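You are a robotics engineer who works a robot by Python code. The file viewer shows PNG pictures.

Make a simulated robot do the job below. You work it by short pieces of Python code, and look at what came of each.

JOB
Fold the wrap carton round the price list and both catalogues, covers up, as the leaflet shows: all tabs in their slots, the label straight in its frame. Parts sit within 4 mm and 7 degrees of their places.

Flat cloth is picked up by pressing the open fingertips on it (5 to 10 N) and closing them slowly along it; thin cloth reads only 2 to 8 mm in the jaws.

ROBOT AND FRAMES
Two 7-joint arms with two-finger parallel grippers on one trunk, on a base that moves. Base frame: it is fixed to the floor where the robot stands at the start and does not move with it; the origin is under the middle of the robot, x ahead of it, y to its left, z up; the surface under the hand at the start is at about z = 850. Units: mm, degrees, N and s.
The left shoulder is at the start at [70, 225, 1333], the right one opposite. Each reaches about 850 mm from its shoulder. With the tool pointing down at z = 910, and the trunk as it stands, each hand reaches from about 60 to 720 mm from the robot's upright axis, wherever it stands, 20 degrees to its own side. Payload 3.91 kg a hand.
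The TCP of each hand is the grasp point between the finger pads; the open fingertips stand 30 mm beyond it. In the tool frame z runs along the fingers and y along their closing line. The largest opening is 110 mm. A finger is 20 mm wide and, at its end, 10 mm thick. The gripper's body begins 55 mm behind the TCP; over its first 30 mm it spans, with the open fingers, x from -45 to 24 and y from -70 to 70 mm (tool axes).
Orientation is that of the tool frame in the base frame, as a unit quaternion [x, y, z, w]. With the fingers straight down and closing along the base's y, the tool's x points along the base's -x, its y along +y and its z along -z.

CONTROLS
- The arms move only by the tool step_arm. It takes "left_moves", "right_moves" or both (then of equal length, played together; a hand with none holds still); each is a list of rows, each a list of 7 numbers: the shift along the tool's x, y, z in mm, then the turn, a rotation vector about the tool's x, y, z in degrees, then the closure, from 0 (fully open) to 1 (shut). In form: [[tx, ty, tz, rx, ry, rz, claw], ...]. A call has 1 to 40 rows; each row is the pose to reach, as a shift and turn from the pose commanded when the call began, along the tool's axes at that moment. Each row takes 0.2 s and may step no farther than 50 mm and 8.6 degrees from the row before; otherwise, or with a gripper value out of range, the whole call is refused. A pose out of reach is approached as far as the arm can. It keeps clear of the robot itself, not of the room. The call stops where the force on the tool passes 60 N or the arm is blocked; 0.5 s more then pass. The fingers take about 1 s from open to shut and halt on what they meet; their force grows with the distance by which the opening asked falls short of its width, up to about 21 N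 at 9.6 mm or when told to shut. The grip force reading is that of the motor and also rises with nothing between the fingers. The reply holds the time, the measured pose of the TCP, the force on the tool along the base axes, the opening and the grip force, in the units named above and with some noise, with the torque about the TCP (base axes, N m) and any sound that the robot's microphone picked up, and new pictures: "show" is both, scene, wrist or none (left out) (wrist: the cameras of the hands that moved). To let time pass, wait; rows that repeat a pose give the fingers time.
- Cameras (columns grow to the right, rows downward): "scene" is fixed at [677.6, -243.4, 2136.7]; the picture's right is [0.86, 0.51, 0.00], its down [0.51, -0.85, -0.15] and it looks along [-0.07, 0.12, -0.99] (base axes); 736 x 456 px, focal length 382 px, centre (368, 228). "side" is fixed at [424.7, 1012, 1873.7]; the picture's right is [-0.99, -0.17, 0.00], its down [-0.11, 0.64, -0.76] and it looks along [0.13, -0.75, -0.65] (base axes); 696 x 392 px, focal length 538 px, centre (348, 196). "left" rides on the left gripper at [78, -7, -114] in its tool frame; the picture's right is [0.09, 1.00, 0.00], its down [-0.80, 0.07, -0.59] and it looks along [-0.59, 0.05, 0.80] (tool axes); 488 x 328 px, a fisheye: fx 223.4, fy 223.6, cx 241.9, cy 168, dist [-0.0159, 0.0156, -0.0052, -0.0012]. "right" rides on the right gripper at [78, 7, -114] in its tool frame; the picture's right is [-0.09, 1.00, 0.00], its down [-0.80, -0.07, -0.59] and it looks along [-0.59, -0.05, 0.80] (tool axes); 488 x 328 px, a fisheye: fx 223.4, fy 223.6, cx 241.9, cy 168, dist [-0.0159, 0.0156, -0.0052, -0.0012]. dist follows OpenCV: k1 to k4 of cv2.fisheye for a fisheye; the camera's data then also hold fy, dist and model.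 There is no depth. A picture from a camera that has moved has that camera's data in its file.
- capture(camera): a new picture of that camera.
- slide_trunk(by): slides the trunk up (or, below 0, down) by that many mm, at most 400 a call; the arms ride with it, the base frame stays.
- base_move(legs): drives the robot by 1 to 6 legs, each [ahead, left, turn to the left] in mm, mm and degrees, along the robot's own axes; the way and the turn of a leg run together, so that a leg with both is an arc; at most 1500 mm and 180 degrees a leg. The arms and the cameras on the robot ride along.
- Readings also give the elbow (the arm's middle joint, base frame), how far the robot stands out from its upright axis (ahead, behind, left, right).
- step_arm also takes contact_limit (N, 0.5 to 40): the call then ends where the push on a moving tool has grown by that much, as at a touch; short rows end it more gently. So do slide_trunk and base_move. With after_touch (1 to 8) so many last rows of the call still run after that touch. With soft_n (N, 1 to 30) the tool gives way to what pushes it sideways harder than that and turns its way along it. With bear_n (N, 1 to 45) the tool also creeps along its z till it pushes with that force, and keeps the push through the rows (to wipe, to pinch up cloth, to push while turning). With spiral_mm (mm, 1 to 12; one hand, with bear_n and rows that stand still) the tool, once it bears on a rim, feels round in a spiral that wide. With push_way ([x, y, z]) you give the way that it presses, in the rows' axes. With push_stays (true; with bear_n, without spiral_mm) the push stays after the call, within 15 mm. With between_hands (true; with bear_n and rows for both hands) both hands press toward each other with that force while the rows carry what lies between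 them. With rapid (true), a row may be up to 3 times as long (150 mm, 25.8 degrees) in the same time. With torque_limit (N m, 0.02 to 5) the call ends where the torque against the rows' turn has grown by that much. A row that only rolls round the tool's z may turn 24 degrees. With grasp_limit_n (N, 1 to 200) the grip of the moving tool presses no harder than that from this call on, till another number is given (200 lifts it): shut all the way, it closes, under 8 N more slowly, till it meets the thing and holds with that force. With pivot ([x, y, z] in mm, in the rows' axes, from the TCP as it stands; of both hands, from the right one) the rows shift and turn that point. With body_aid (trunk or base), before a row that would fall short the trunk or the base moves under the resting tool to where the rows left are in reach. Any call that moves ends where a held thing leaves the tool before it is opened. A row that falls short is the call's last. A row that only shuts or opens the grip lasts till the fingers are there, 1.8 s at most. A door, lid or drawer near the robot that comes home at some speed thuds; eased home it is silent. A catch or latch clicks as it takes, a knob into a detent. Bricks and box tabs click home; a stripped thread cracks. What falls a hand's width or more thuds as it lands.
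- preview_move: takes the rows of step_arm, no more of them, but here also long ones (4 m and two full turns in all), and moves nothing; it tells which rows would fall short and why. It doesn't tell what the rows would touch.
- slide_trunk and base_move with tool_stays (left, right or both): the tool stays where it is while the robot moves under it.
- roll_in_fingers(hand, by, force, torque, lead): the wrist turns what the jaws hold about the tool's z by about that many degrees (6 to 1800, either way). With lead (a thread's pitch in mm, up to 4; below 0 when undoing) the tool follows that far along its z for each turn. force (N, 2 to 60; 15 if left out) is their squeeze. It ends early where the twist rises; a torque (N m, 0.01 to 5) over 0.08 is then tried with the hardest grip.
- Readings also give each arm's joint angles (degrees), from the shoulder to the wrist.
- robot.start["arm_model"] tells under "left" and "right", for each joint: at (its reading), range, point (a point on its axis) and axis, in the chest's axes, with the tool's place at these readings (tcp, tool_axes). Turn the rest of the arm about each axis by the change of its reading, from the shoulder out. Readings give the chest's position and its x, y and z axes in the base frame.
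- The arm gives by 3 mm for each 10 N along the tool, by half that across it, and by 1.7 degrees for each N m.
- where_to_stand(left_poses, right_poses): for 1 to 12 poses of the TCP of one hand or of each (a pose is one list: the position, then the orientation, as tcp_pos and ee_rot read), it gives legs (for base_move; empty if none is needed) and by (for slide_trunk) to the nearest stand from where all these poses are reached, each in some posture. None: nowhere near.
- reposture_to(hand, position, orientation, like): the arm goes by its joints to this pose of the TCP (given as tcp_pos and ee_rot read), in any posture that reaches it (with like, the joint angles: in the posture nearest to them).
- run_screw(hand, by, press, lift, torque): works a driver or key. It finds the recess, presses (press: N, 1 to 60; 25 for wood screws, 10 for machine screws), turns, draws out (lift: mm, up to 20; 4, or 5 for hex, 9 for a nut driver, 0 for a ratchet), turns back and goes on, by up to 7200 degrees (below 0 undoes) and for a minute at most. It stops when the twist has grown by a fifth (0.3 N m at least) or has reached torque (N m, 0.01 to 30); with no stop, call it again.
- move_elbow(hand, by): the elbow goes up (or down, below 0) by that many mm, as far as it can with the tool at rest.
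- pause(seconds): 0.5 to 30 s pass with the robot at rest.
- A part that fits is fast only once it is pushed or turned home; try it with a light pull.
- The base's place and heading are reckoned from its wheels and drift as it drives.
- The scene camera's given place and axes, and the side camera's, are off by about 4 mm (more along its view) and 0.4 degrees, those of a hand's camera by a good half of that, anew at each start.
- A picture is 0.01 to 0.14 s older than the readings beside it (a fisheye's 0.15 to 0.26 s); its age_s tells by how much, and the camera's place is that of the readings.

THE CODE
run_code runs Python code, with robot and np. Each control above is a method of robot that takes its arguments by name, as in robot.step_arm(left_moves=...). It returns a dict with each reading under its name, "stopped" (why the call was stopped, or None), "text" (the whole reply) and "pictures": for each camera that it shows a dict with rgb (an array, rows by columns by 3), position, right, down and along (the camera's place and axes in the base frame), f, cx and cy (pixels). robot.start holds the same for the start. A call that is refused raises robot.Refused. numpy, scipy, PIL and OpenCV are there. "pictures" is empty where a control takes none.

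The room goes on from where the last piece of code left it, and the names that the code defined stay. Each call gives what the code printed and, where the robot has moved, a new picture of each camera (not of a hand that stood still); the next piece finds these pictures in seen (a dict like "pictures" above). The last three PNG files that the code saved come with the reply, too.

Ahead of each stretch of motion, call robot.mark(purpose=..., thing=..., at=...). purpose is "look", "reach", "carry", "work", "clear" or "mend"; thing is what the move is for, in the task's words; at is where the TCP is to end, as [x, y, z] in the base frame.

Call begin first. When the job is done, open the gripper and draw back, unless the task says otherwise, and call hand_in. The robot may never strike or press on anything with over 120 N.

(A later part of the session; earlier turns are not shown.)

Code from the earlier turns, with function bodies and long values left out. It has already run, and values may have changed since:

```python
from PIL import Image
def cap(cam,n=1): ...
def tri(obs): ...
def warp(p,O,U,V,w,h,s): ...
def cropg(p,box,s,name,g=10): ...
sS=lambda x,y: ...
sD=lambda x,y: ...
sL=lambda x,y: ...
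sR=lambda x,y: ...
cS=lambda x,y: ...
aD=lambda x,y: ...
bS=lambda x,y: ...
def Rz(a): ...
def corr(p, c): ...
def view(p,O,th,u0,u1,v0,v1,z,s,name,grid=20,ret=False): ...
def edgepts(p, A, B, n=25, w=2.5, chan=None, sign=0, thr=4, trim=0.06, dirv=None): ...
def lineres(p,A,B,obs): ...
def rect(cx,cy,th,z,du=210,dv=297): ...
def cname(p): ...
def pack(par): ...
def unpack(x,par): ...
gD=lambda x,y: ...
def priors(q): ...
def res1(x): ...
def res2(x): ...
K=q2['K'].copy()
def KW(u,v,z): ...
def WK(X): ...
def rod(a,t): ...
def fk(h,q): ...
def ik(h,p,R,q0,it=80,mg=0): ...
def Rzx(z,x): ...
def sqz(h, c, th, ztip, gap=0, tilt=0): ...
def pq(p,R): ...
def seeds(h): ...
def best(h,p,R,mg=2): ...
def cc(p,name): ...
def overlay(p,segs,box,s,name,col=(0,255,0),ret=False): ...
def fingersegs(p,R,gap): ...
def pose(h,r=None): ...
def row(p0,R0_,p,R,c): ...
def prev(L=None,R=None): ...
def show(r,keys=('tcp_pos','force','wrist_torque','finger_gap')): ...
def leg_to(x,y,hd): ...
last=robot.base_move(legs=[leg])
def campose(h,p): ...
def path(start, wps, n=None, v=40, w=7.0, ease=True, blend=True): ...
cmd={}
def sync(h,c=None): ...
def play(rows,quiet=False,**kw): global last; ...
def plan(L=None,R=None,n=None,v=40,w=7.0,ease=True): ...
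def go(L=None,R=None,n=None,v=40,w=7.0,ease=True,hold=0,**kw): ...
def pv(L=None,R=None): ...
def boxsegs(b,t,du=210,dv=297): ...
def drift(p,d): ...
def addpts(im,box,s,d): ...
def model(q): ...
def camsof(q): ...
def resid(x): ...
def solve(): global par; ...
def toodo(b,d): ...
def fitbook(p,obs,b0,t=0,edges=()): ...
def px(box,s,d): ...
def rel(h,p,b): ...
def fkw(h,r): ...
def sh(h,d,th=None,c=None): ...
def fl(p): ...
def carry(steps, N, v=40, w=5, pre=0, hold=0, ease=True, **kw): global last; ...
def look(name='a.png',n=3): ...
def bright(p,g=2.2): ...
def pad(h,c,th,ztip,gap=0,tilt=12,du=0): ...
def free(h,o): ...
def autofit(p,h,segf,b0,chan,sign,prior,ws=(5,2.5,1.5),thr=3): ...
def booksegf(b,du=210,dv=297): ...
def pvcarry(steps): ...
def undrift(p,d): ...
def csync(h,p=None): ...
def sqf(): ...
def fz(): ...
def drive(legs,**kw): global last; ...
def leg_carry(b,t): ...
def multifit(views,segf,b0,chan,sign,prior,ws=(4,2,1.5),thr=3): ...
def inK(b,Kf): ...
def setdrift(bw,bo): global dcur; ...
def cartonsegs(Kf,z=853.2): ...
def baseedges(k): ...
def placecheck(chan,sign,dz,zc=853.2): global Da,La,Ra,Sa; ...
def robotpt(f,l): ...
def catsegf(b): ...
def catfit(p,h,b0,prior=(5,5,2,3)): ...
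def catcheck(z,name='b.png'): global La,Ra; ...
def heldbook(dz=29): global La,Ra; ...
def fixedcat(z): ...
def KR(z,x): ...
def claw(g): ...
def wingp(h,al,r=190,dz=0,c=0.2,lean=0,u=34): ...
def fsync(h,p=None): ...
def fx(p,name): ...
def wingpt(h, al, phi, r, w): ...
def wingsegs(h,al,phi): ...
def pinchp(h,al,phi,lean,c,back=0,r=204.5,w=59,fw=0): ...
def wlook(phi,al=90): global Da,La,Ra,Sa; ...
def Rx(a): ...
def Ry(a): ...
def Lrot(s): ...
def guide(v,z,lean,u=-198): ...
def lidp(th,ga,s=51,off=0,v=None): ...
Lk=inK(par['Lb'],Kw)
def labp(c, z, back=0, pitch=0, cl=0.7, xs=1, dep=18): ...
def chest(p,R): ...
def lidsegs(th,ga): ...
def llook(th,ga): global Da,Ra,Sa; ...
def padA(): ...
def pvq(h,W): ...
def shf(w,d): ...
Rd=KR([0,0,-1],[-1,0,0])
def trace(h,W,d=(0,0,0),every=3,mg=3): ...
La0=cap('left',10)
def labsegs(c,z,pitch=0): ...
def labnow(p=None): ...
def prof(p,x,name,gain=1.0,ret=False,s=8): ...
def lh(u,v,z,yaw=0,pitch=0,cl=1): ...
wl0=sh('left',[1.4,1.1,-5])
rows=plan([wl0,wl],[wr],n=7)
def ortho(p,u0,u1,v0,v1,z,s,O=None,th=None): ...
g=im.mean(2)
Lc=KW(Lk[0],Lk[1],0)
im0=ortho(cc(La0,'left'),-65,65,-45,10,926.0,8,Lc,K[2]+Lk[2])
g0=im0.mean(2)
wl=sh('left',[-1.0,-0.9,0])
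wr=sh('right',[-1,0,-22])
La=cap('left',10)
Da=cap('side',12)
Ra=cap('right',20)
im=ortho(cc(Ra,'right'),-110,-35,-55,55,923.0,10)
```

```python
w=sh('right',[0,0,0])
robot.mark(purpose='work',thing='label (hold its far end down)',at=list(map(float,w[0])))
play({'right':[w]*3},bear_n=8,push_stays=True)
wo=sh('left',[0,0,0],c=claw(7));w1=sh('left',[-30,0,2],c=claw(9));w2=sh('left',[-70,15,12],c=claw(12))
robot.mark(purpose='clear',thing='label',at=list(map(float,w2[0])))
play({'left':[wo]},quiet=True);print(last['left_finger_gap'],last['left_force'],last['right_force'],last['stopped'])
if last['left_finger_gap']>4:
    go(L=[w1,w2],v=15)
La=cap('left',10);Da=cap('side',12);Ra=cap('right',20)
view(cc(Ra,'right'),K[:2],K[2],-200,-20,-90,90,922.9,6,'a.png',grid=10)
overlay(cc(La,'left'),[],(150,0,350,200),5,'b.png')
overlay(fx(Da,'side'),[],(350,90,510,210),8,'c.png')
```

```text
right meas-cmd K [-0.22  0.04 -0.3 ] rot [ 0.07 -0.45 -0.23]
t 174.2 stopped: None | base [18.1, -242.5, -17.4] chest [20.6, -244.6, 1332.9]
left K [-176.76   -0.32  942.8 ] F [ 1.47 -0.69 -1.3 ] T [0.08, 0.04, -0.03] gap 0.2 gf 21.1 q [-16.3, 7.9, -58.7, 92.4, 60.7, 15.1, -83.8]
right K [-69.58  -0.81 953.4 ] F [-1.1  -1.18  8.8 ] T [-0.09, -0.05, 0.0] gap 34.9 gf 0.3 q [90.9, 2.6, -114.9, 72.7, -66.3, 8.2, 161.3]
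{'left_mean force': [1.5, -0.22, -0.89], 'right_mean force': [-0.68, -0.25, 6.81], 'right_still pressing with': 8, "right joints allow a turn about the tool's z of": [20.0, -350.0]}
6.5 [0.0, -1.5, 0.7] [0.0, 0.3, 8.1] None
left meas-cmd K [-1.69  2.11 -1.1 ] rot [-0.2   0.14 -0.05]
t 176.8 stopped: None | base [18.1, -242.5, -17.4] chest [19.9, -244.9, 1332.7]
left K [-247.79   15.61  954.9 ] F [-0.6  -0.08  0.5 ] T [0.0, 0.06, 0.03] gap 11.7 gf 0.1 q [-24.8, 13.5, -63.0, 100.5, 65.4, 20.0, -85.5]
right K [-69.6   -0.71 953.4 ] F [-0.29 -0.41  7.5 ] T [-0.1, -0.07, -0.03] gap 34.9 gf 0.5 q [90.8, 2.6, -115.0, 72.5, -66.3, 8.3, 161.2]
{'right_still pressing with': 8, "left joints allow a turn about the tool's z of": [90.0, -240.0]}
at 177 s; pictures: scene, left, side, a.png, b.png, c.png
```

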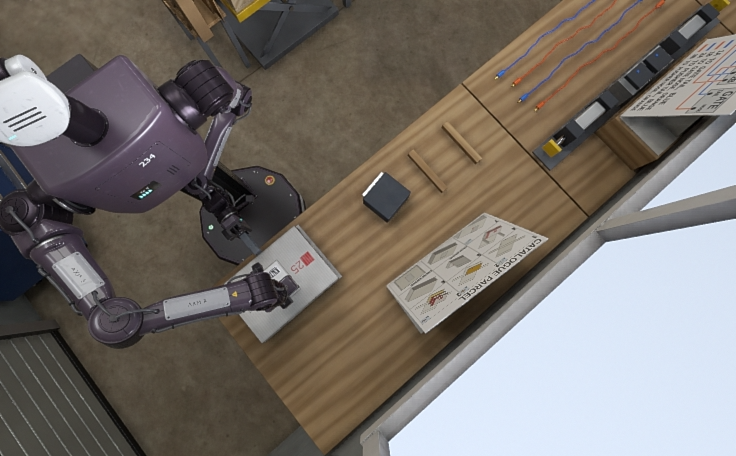

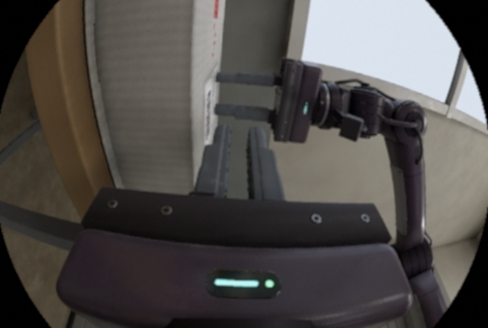

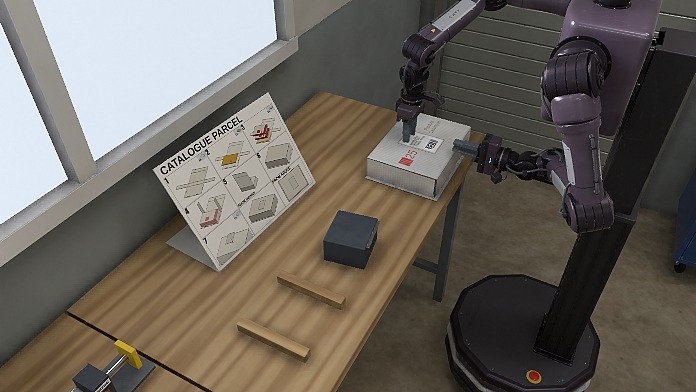

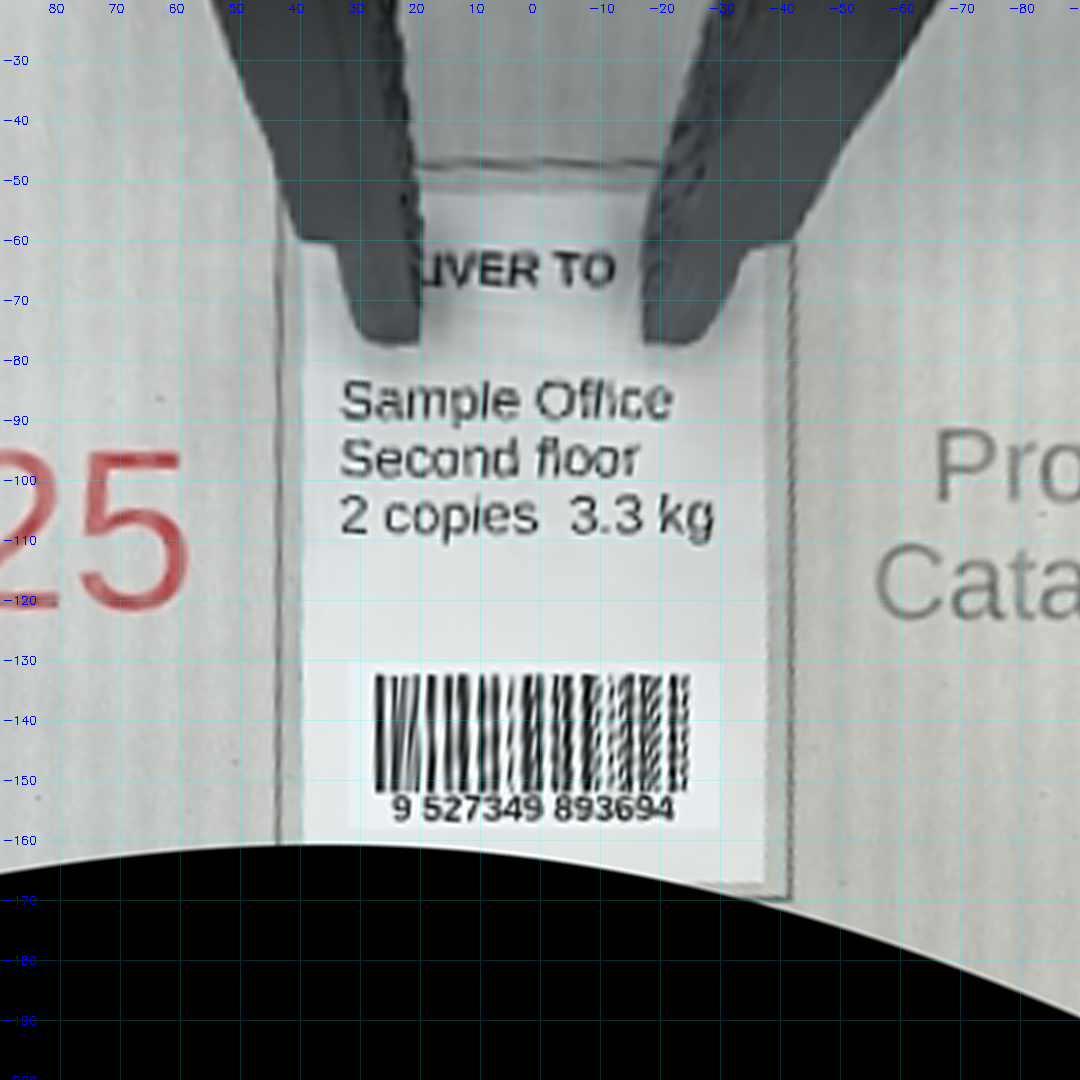

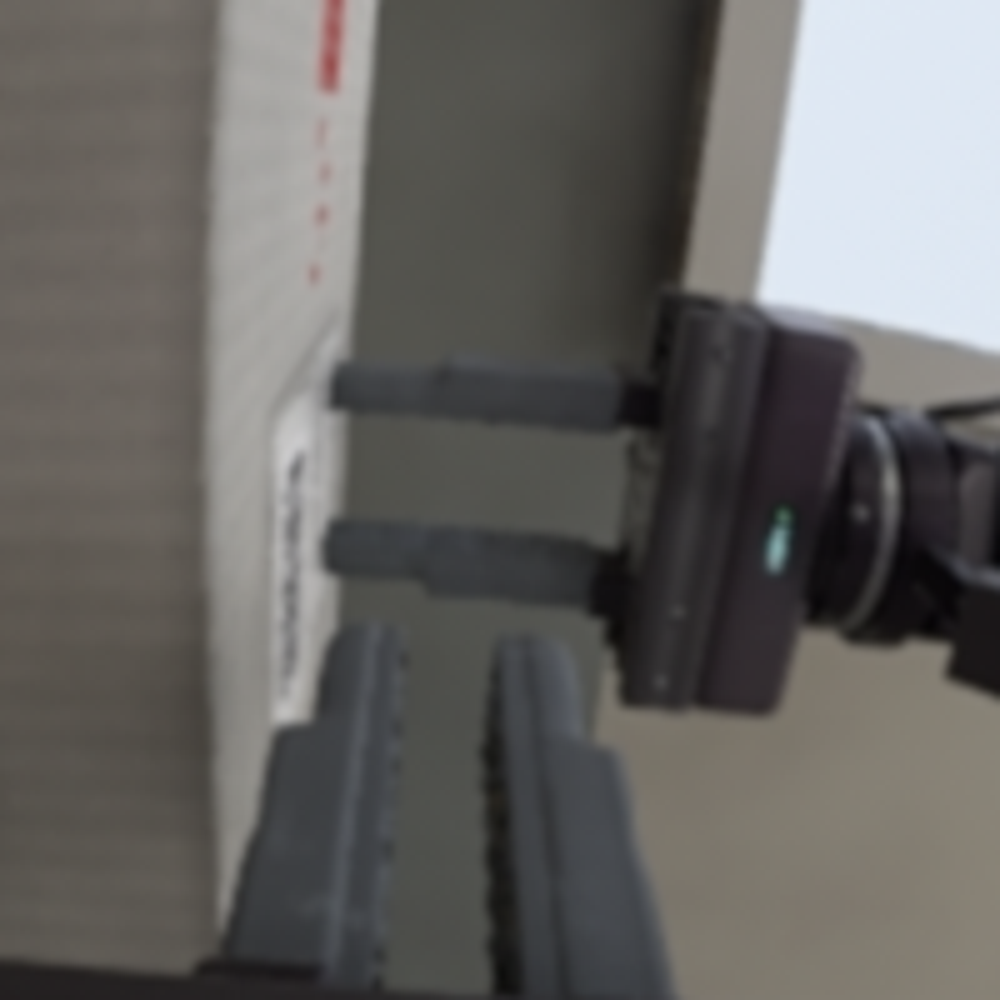

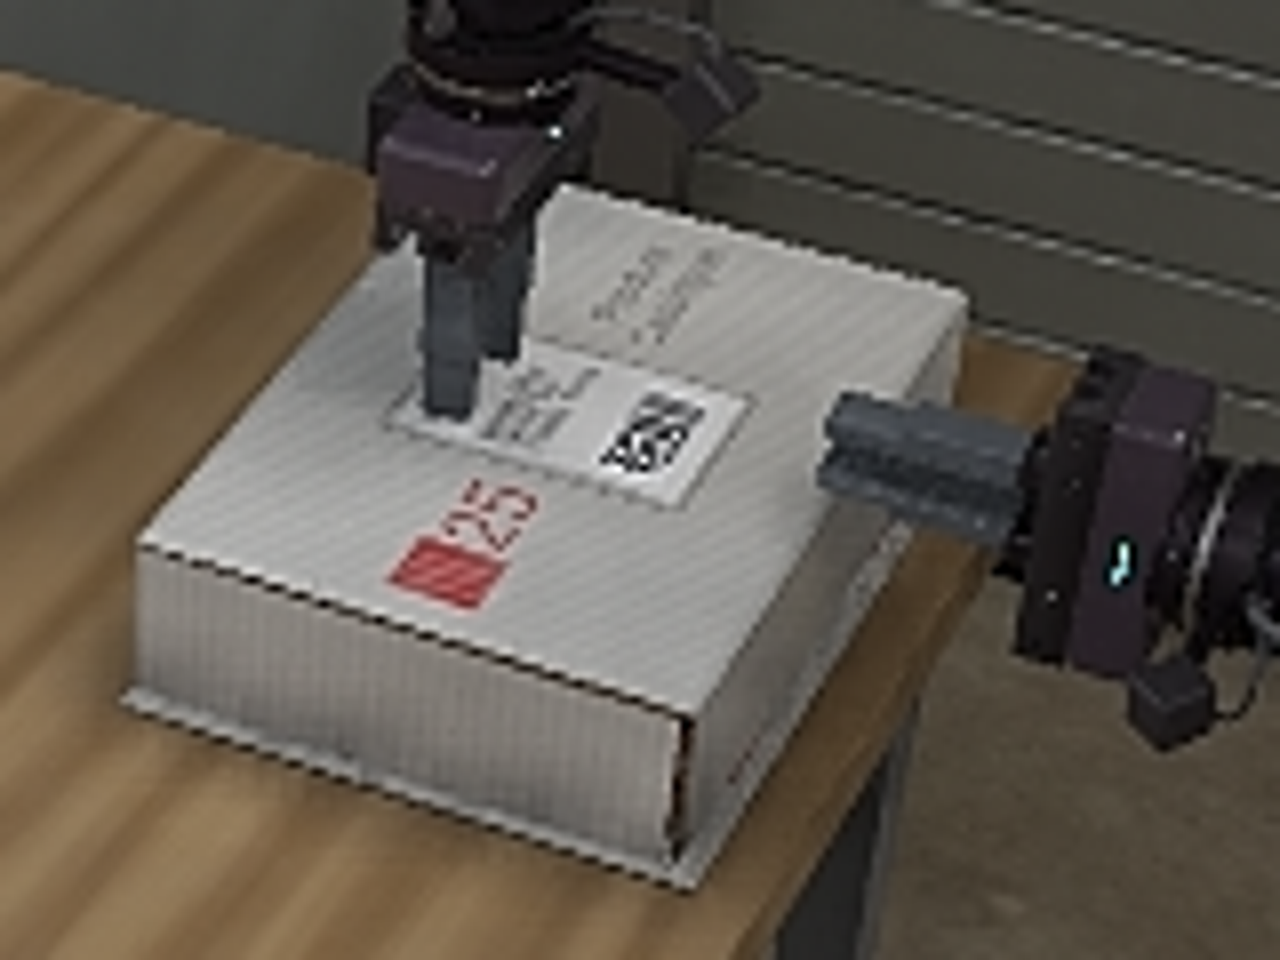

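```python
cl=cmd['right'][2]
def dab(u):
    sync('right');cmd['right']=(cmd['right'][0],cmd['right'][1],cl)
    u0=WK(cmd['right'][0])[0]
    W=[(KW(u0,-1,959),Rd,cl),(KW(u0-6,-1,964),Rd,cl),(KW((u0+u)/2,-1,965),Rd,cl),(KW(u+3,-1,961),Rd,cl),(KW(u-1,-1,956),Rd,cl)]
    robot.mark(purpose='work',thing='label (press it on)',at=list(map(float,KW(u,-1,953.4))))
    play({'right':W},quiet=True)
    play({'right':[W[-1]]*7},bear_n=11)
dab(-109.5)
Ra=cap('right',10);view(cc(Ra,'right'),K[:2],K[2],-200,-20,-90,90,922.9,6,'a.png',grid=10)
```

```text
right meas-cmd K [ 0.21 -0.22 -2.5 ] rot [0.   0.   0.03]
t 179.7 stopped: None | base [18.1, -242.5, -17.4] chest [18.9, -244.6, 1332.3]
left K [-246.42   16.24  953.9 ] F [ 0.09 -0.29  0.6 ] T [0.0, -0.01, 0.02] gap 11.7 gf 0.0 q [-24.8, 13.4, -63.0, 100.4, 65.4, 20.0, -85.5]
right K [-110.29   -1.22  953.5 ] F [ 0.05 -2.18 11.1 ] T [-0.05, -0.06, -0.04] gap 34.6 gf 0.7 q [90.3, 6.2, -112.8, 83.2, -67.4, 2.9, 167.2]
{'left_mean force': [-0.08, 0.02, 0.01], 'right_mean force': [-0.5, -0.91, 10.08], "right joints allow a turn about the tool's z of": [10.0, -360.0]}
at 180 s; pictures: scene, right, side, a.png
```

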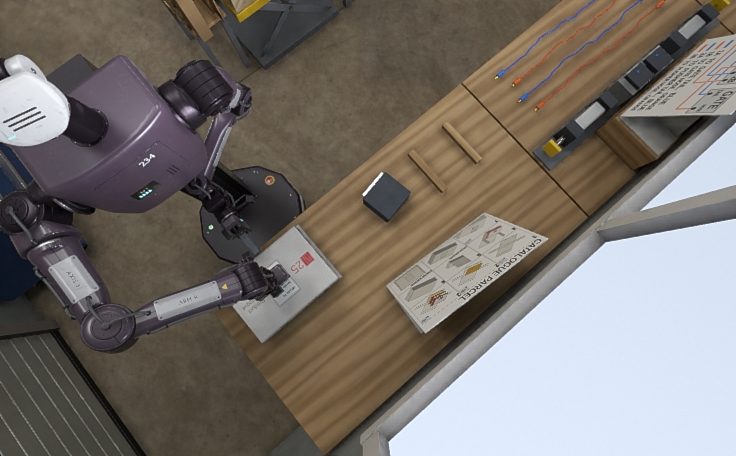

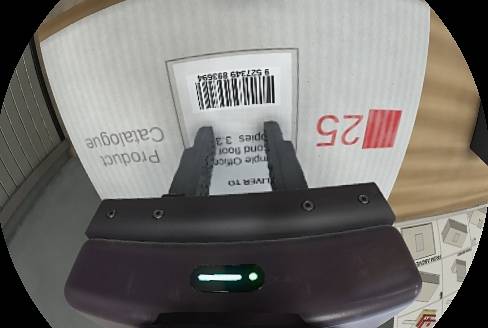

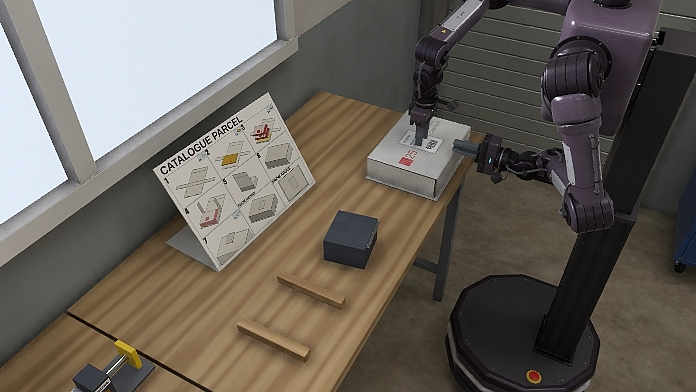

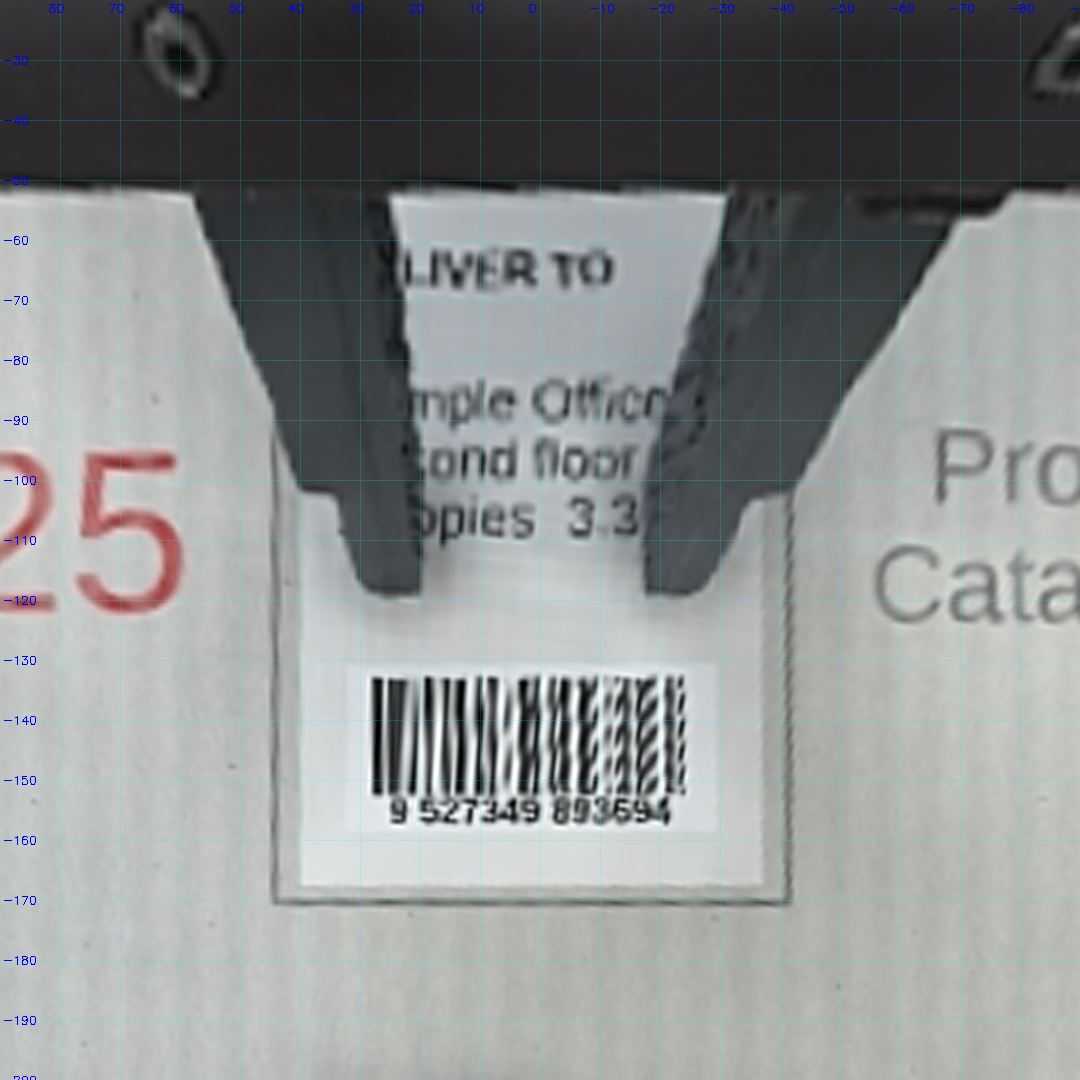

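```python
Rd=Rz(6)@KR([0,0,-1],[-1,0,0])
if pv(None,[(KW(-130,-1,965),Rd,cl),(KW(-152,-1,950),Rd,cl)]):
    dab(-151)
    Rb=cap('right',10);i1=view(cc(Rb,'right'),K[:2],K[2],-185,-95,-60,60,922.9,7,'',grid=10,ret=True)
    sync('right');cmd['right']=(cmd['right'][0],cmd['right'][1],cl)
    W=[sh('right',[d,0,0]) for d in (1.3,2.6,3.5,3.5,3.5)]
    robot.mark(purpose='work',thing='label (light push to check that it sticks)',at=list(map(float,W[-1][0])))
    play({'right':W},bear_n=8)
    Ra=cap('right',10);i2=view(cc(Ra,'right'),K[:2],K[2],-185,-95,-60,60,922.9,7,'',grid=10,ret=True)
    Image.fromarray(np.vstack([i1,i2])).save('a.png')
    print([WK(campose('right',x)[0]+campose('right',x)[1][:,2]*30) for x in (Rb,Ra)])
```

```text
every row is in reach
right meas-cmd K [-0.12  0.6  -3.  ] rot [ 0.05 -0.22  0.03]
t 182.7 stopped: None | base [18.1, -242.5, -17.4] chest [20.1, -245.4, 1332.1]
left K [-246.56   15.68  954.8 ] F [-0.35  0.1   1.  ] T [0.02, 0.01, 0.02] gap 11.7 gf 0.1 q [-24.8, 13.4, -63.0, 100.4, 65.4, 20.0, -85.5]
right K [-152.12   -0.4   953.  ] F [ 1.81  0.25 11.5 ] T [-0.05, -0.01, 0.02] gap 34.7 gf 0.1 q [90.1, 8.2, -112.0, 92.6, -67.9, -1.3, 168.0]
{'left_mean force': [0.11, 0.03, 0.26], 'right_mean force': [1.86, -0.66, 9.95], "right joints allow a turn about the tool's z of": [10.0, -360.0]}
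right meas-cmd K [-2.96 -0.04  0.  ] rot [0.04 0.36 0.  ]
t 183.9 stopped: None | base [18.1, -242.5, -17.4] chest [18.7, -243.7, 1333.5]
left K [-246.93   14.51  956.  ] F [-0.03  0.1   0.9 ] T [0.01, 0.02, 0.0] gap 11.7 gf 0.1 q [-24.7, 13.4, -63.0, 100.4, 65.3, 19.9, -85.5]
right K [-151.58   -0.44  953.  ] F [-4.95  0.76  8.7 ] T [-0.02, 0.04, -0.03] gap 34.8 gf 0.0 q [90.0, 8.1, -112.0, 92.0, -68.0, -0.7, 167.4]
{'left_mean force': [0.26, -0.22, -0.38], 'right_mean force': [-3.86, 1.88, 8.29], "right joints allow a turn about the tool's z of": [10.0, -360.0]}
[array([-151.62,    2.06,  924.18]), array([-151.15,    1.64,  924.18])]
at 184 s; pictures: scene, right, side, a.png
```

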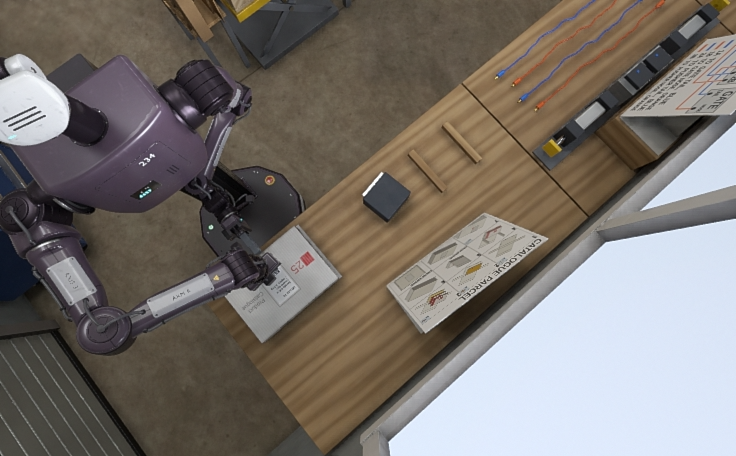

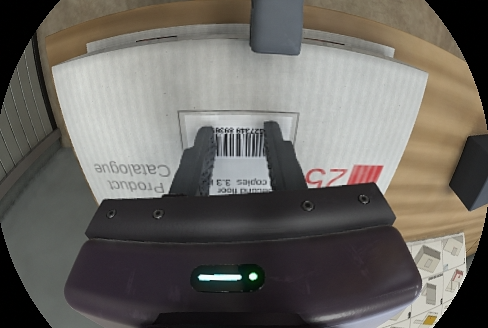

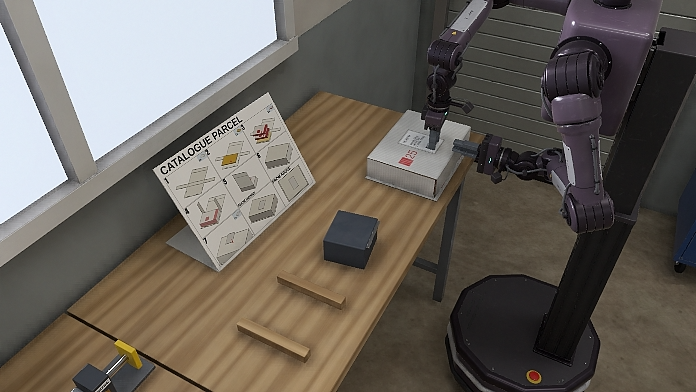

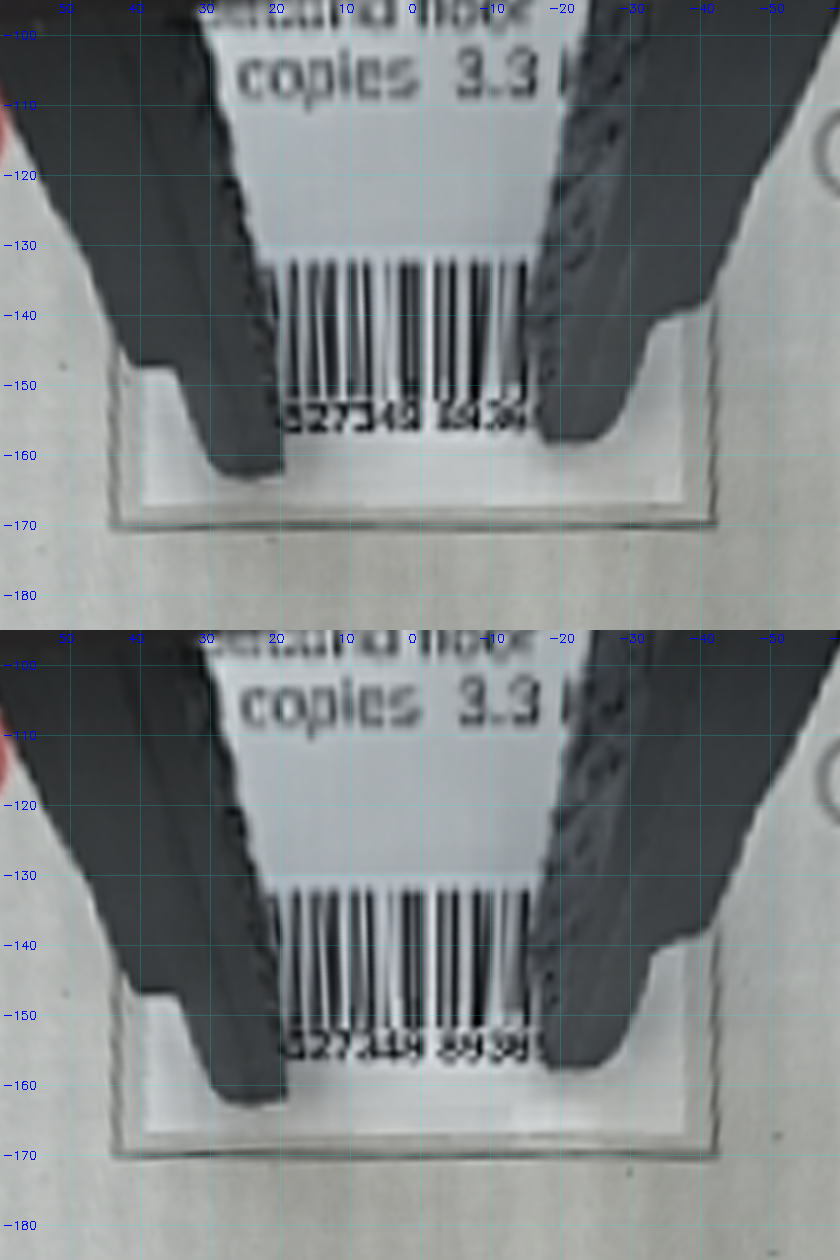

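```python
sync('right');cmd['right']=(cmd['right'][0],cmd['right'][1],cl)
ra=sh('right',[-3,0,22]);rb=(KW(-200,-60,1090),Rz(22)@KR([0,0,-1],[-1,0,0]),0)
la=sh('left',[-22,45,14]);lb=lh(-300,240,1010,0,0,0)
rows=plan([la,lb],[ra,rb],v=32)
if pv(rows['left'],rows['right']):
    robot.mark(purpose='clear',thing='finished parcel',at=list(map(float,rb[0])))
    play(rows)
    La=cap('left',10);Da=cap('side',12);Ra=cap('right',20)
    view(cc(Ra,'right'),K[:2],K[2],-260,20,-180,180,922.9,4,'a.png')
    overlay(fx(Da,'side'),lidsegs(90,180),(350,90,510,210),8,'b.png')
    Image.fromarray(Ra['rgb']).crop((60,0,460,200)).resize((1600,800),Image.BICUBIC).save('c.png')
```

```text
every row is in reach
left meas-cmd K [ 0.29  1.48 -2.7 ] rot [-0.18  0.03  0.19]
right meas-cmd K [ 3.34 -0.23 -3.4 ] rot [ 0.18 -0.18  0.21]
t 186.8 stopped: None | base [18.1, -242.5, -17.4] chest [20.7, -243.2, 1333.0]
left K [-299.71  241.48 1007.3 ] F [ 0.1   0.35 -0.6 ] T [-0.03, 0.01, 0.01] gap 110.4 gf 0.2 q [-48.1, 54.4, -47.4, 124.2, 75.1, 20.6, -62.2]
right K [-196.66  -60.23 1086.6 ] F [-0.14 -0.57  0.7 ] T [0.04, 0.0, 0.01] gap 110.1 gf 0.0 q [110.8, 23.3, -107.4, 119.0, -72.7, 12.1, 162.2]
{"left joints allow a turn about the tool's z of": [110.0, -240.0], "right joints allow a turn about the tool's z of": [10.0, -350.0]}
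at 187 s; pictures: scene, right, left, side, a.png, b.png, c.png
```

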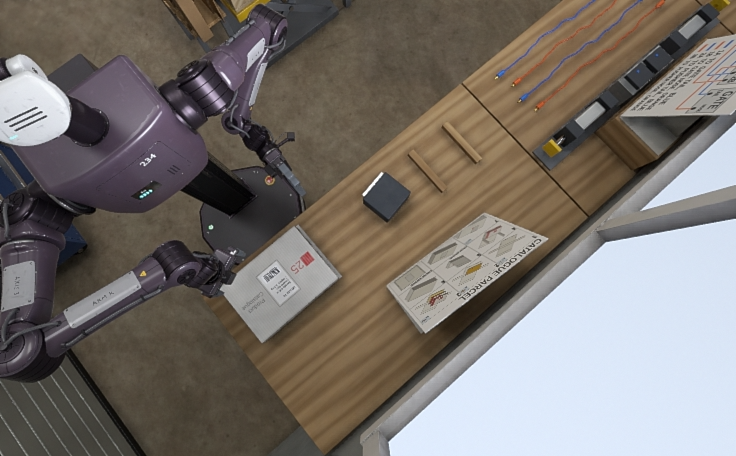

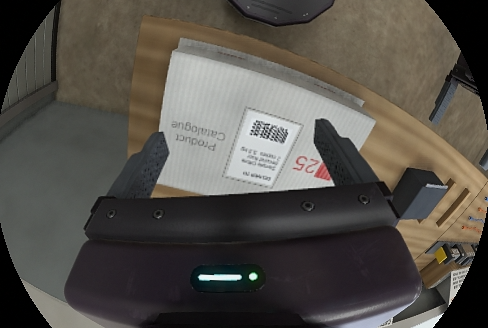

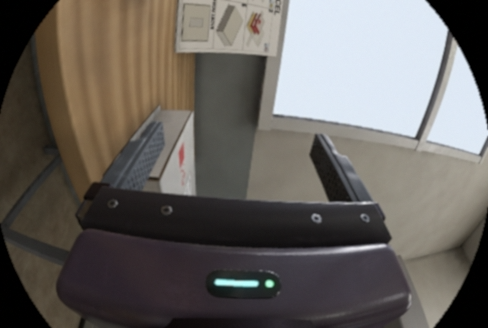

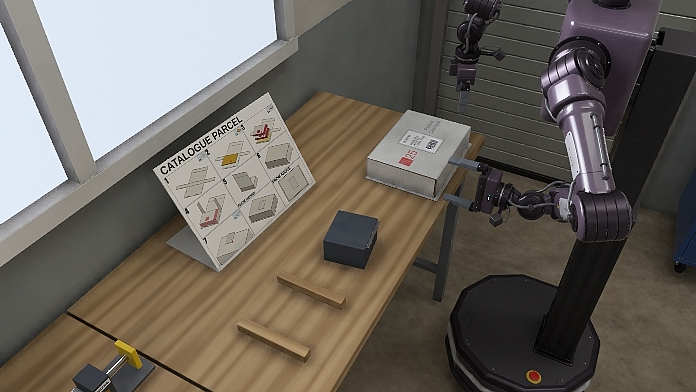

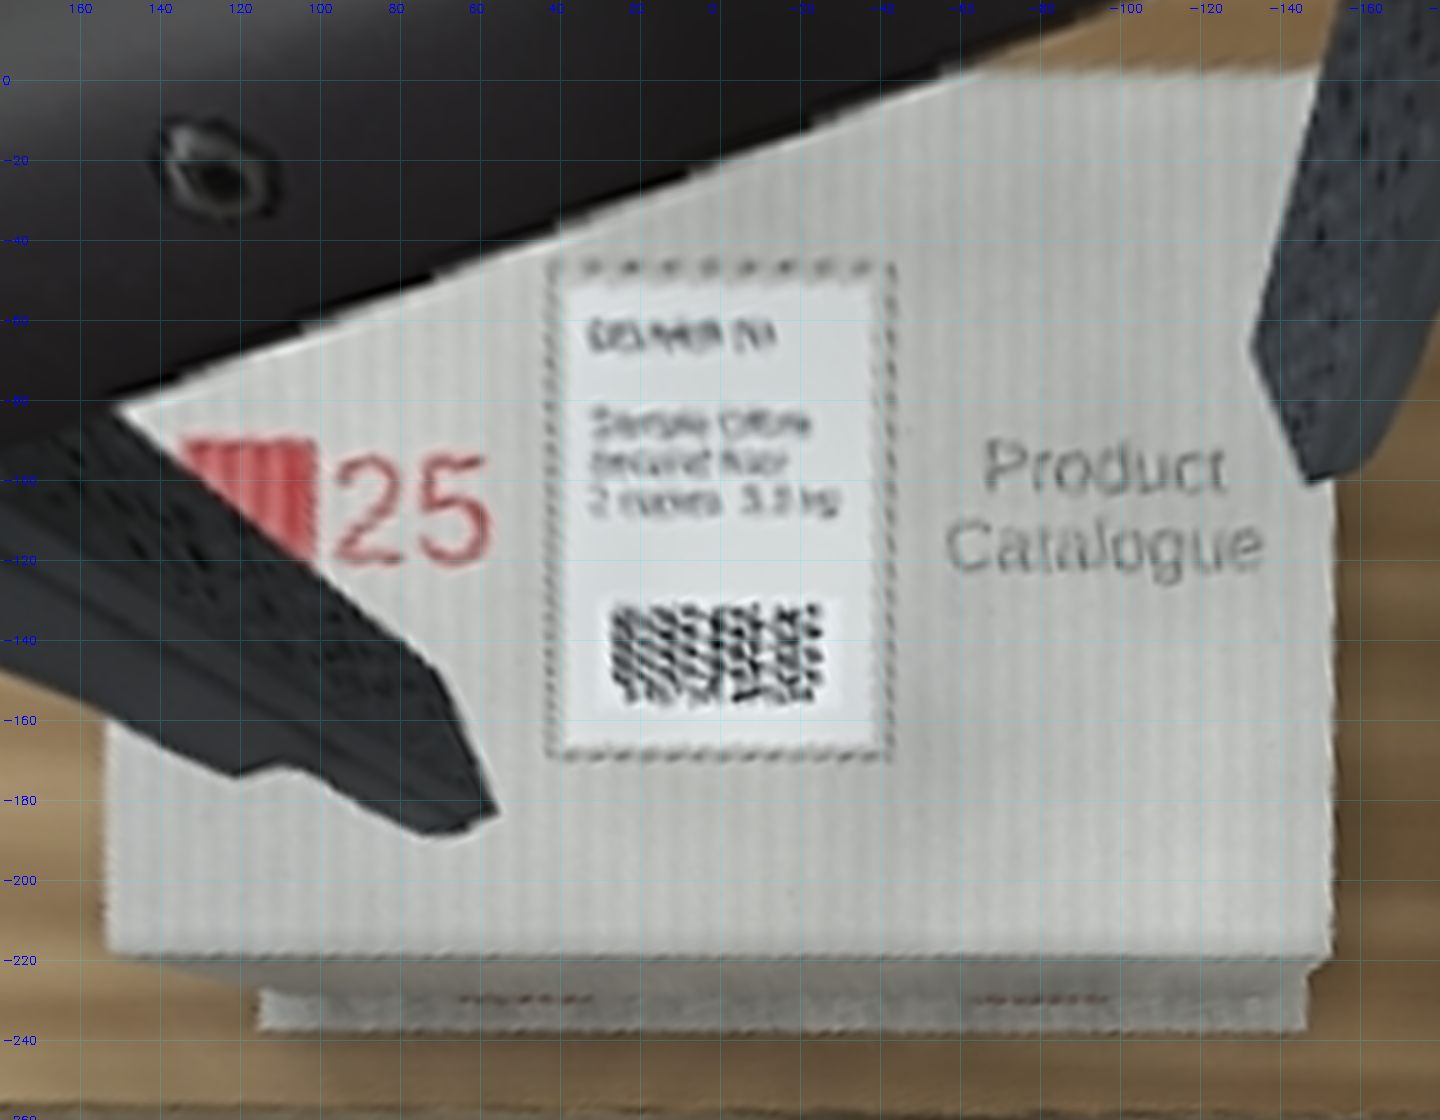

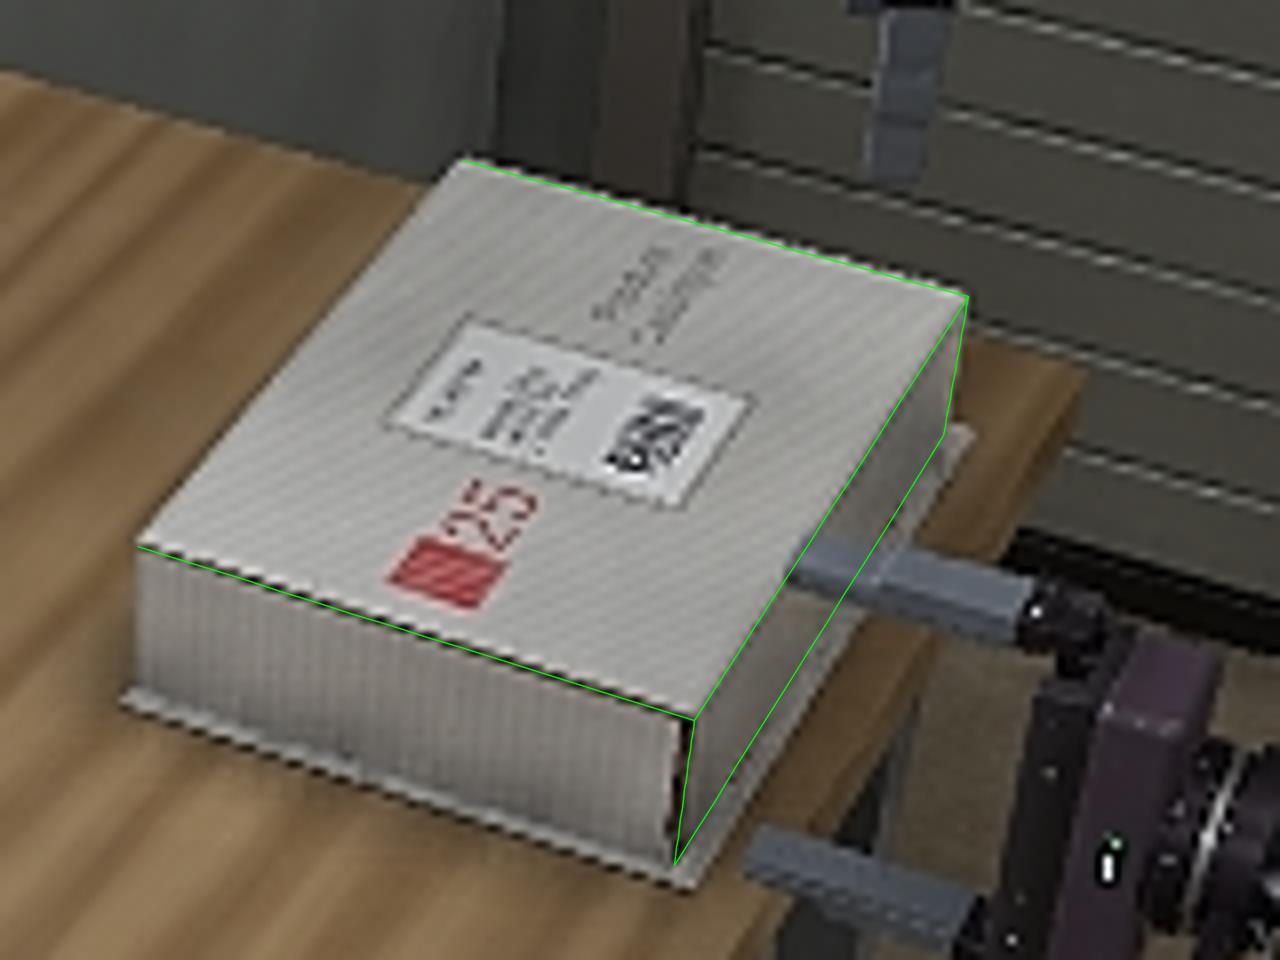

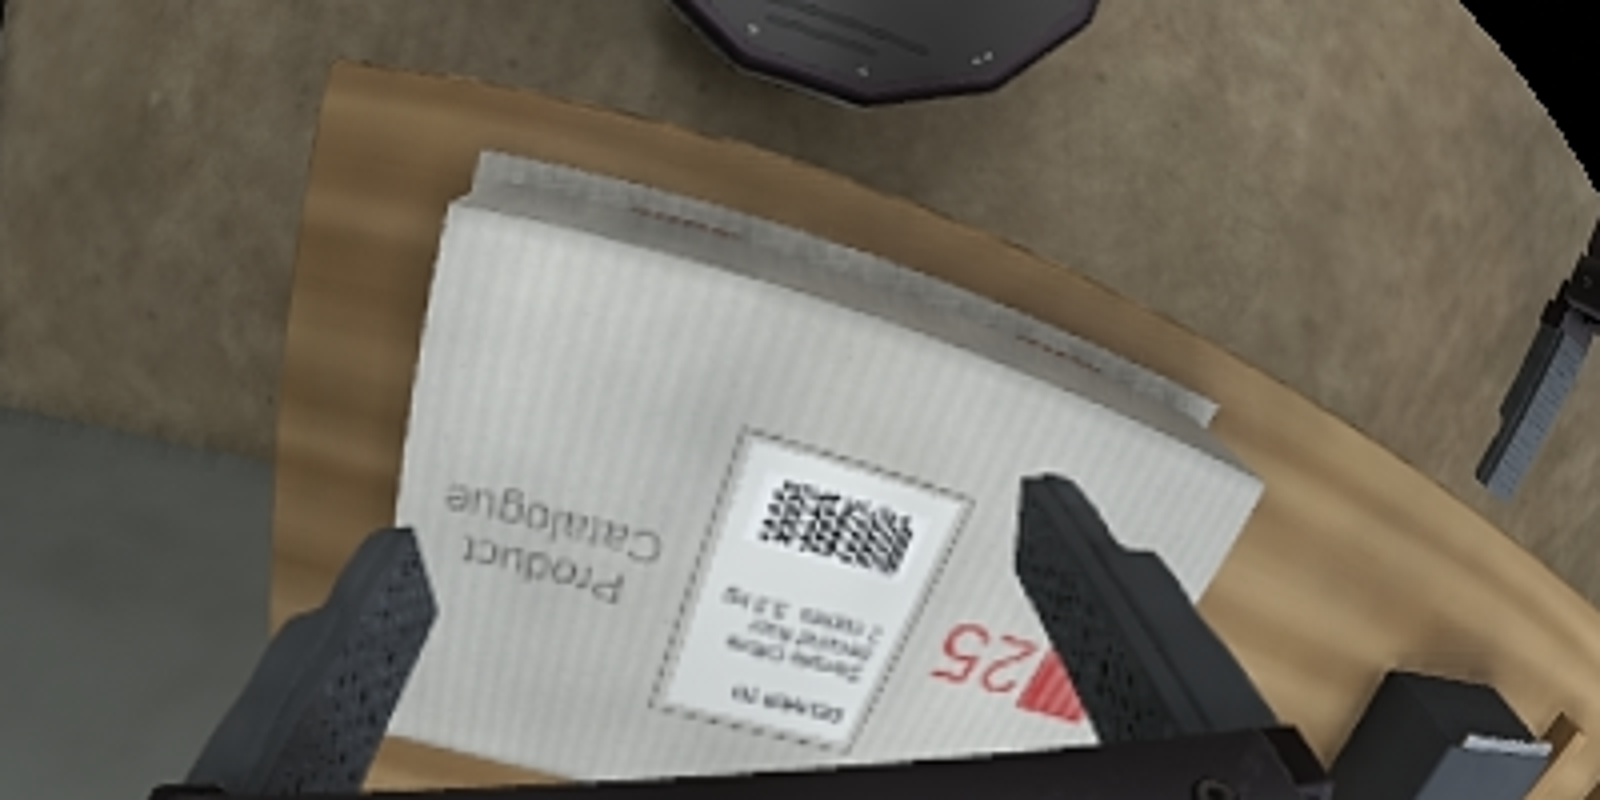

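Request:
hand_in()

```text
Handed in.
```

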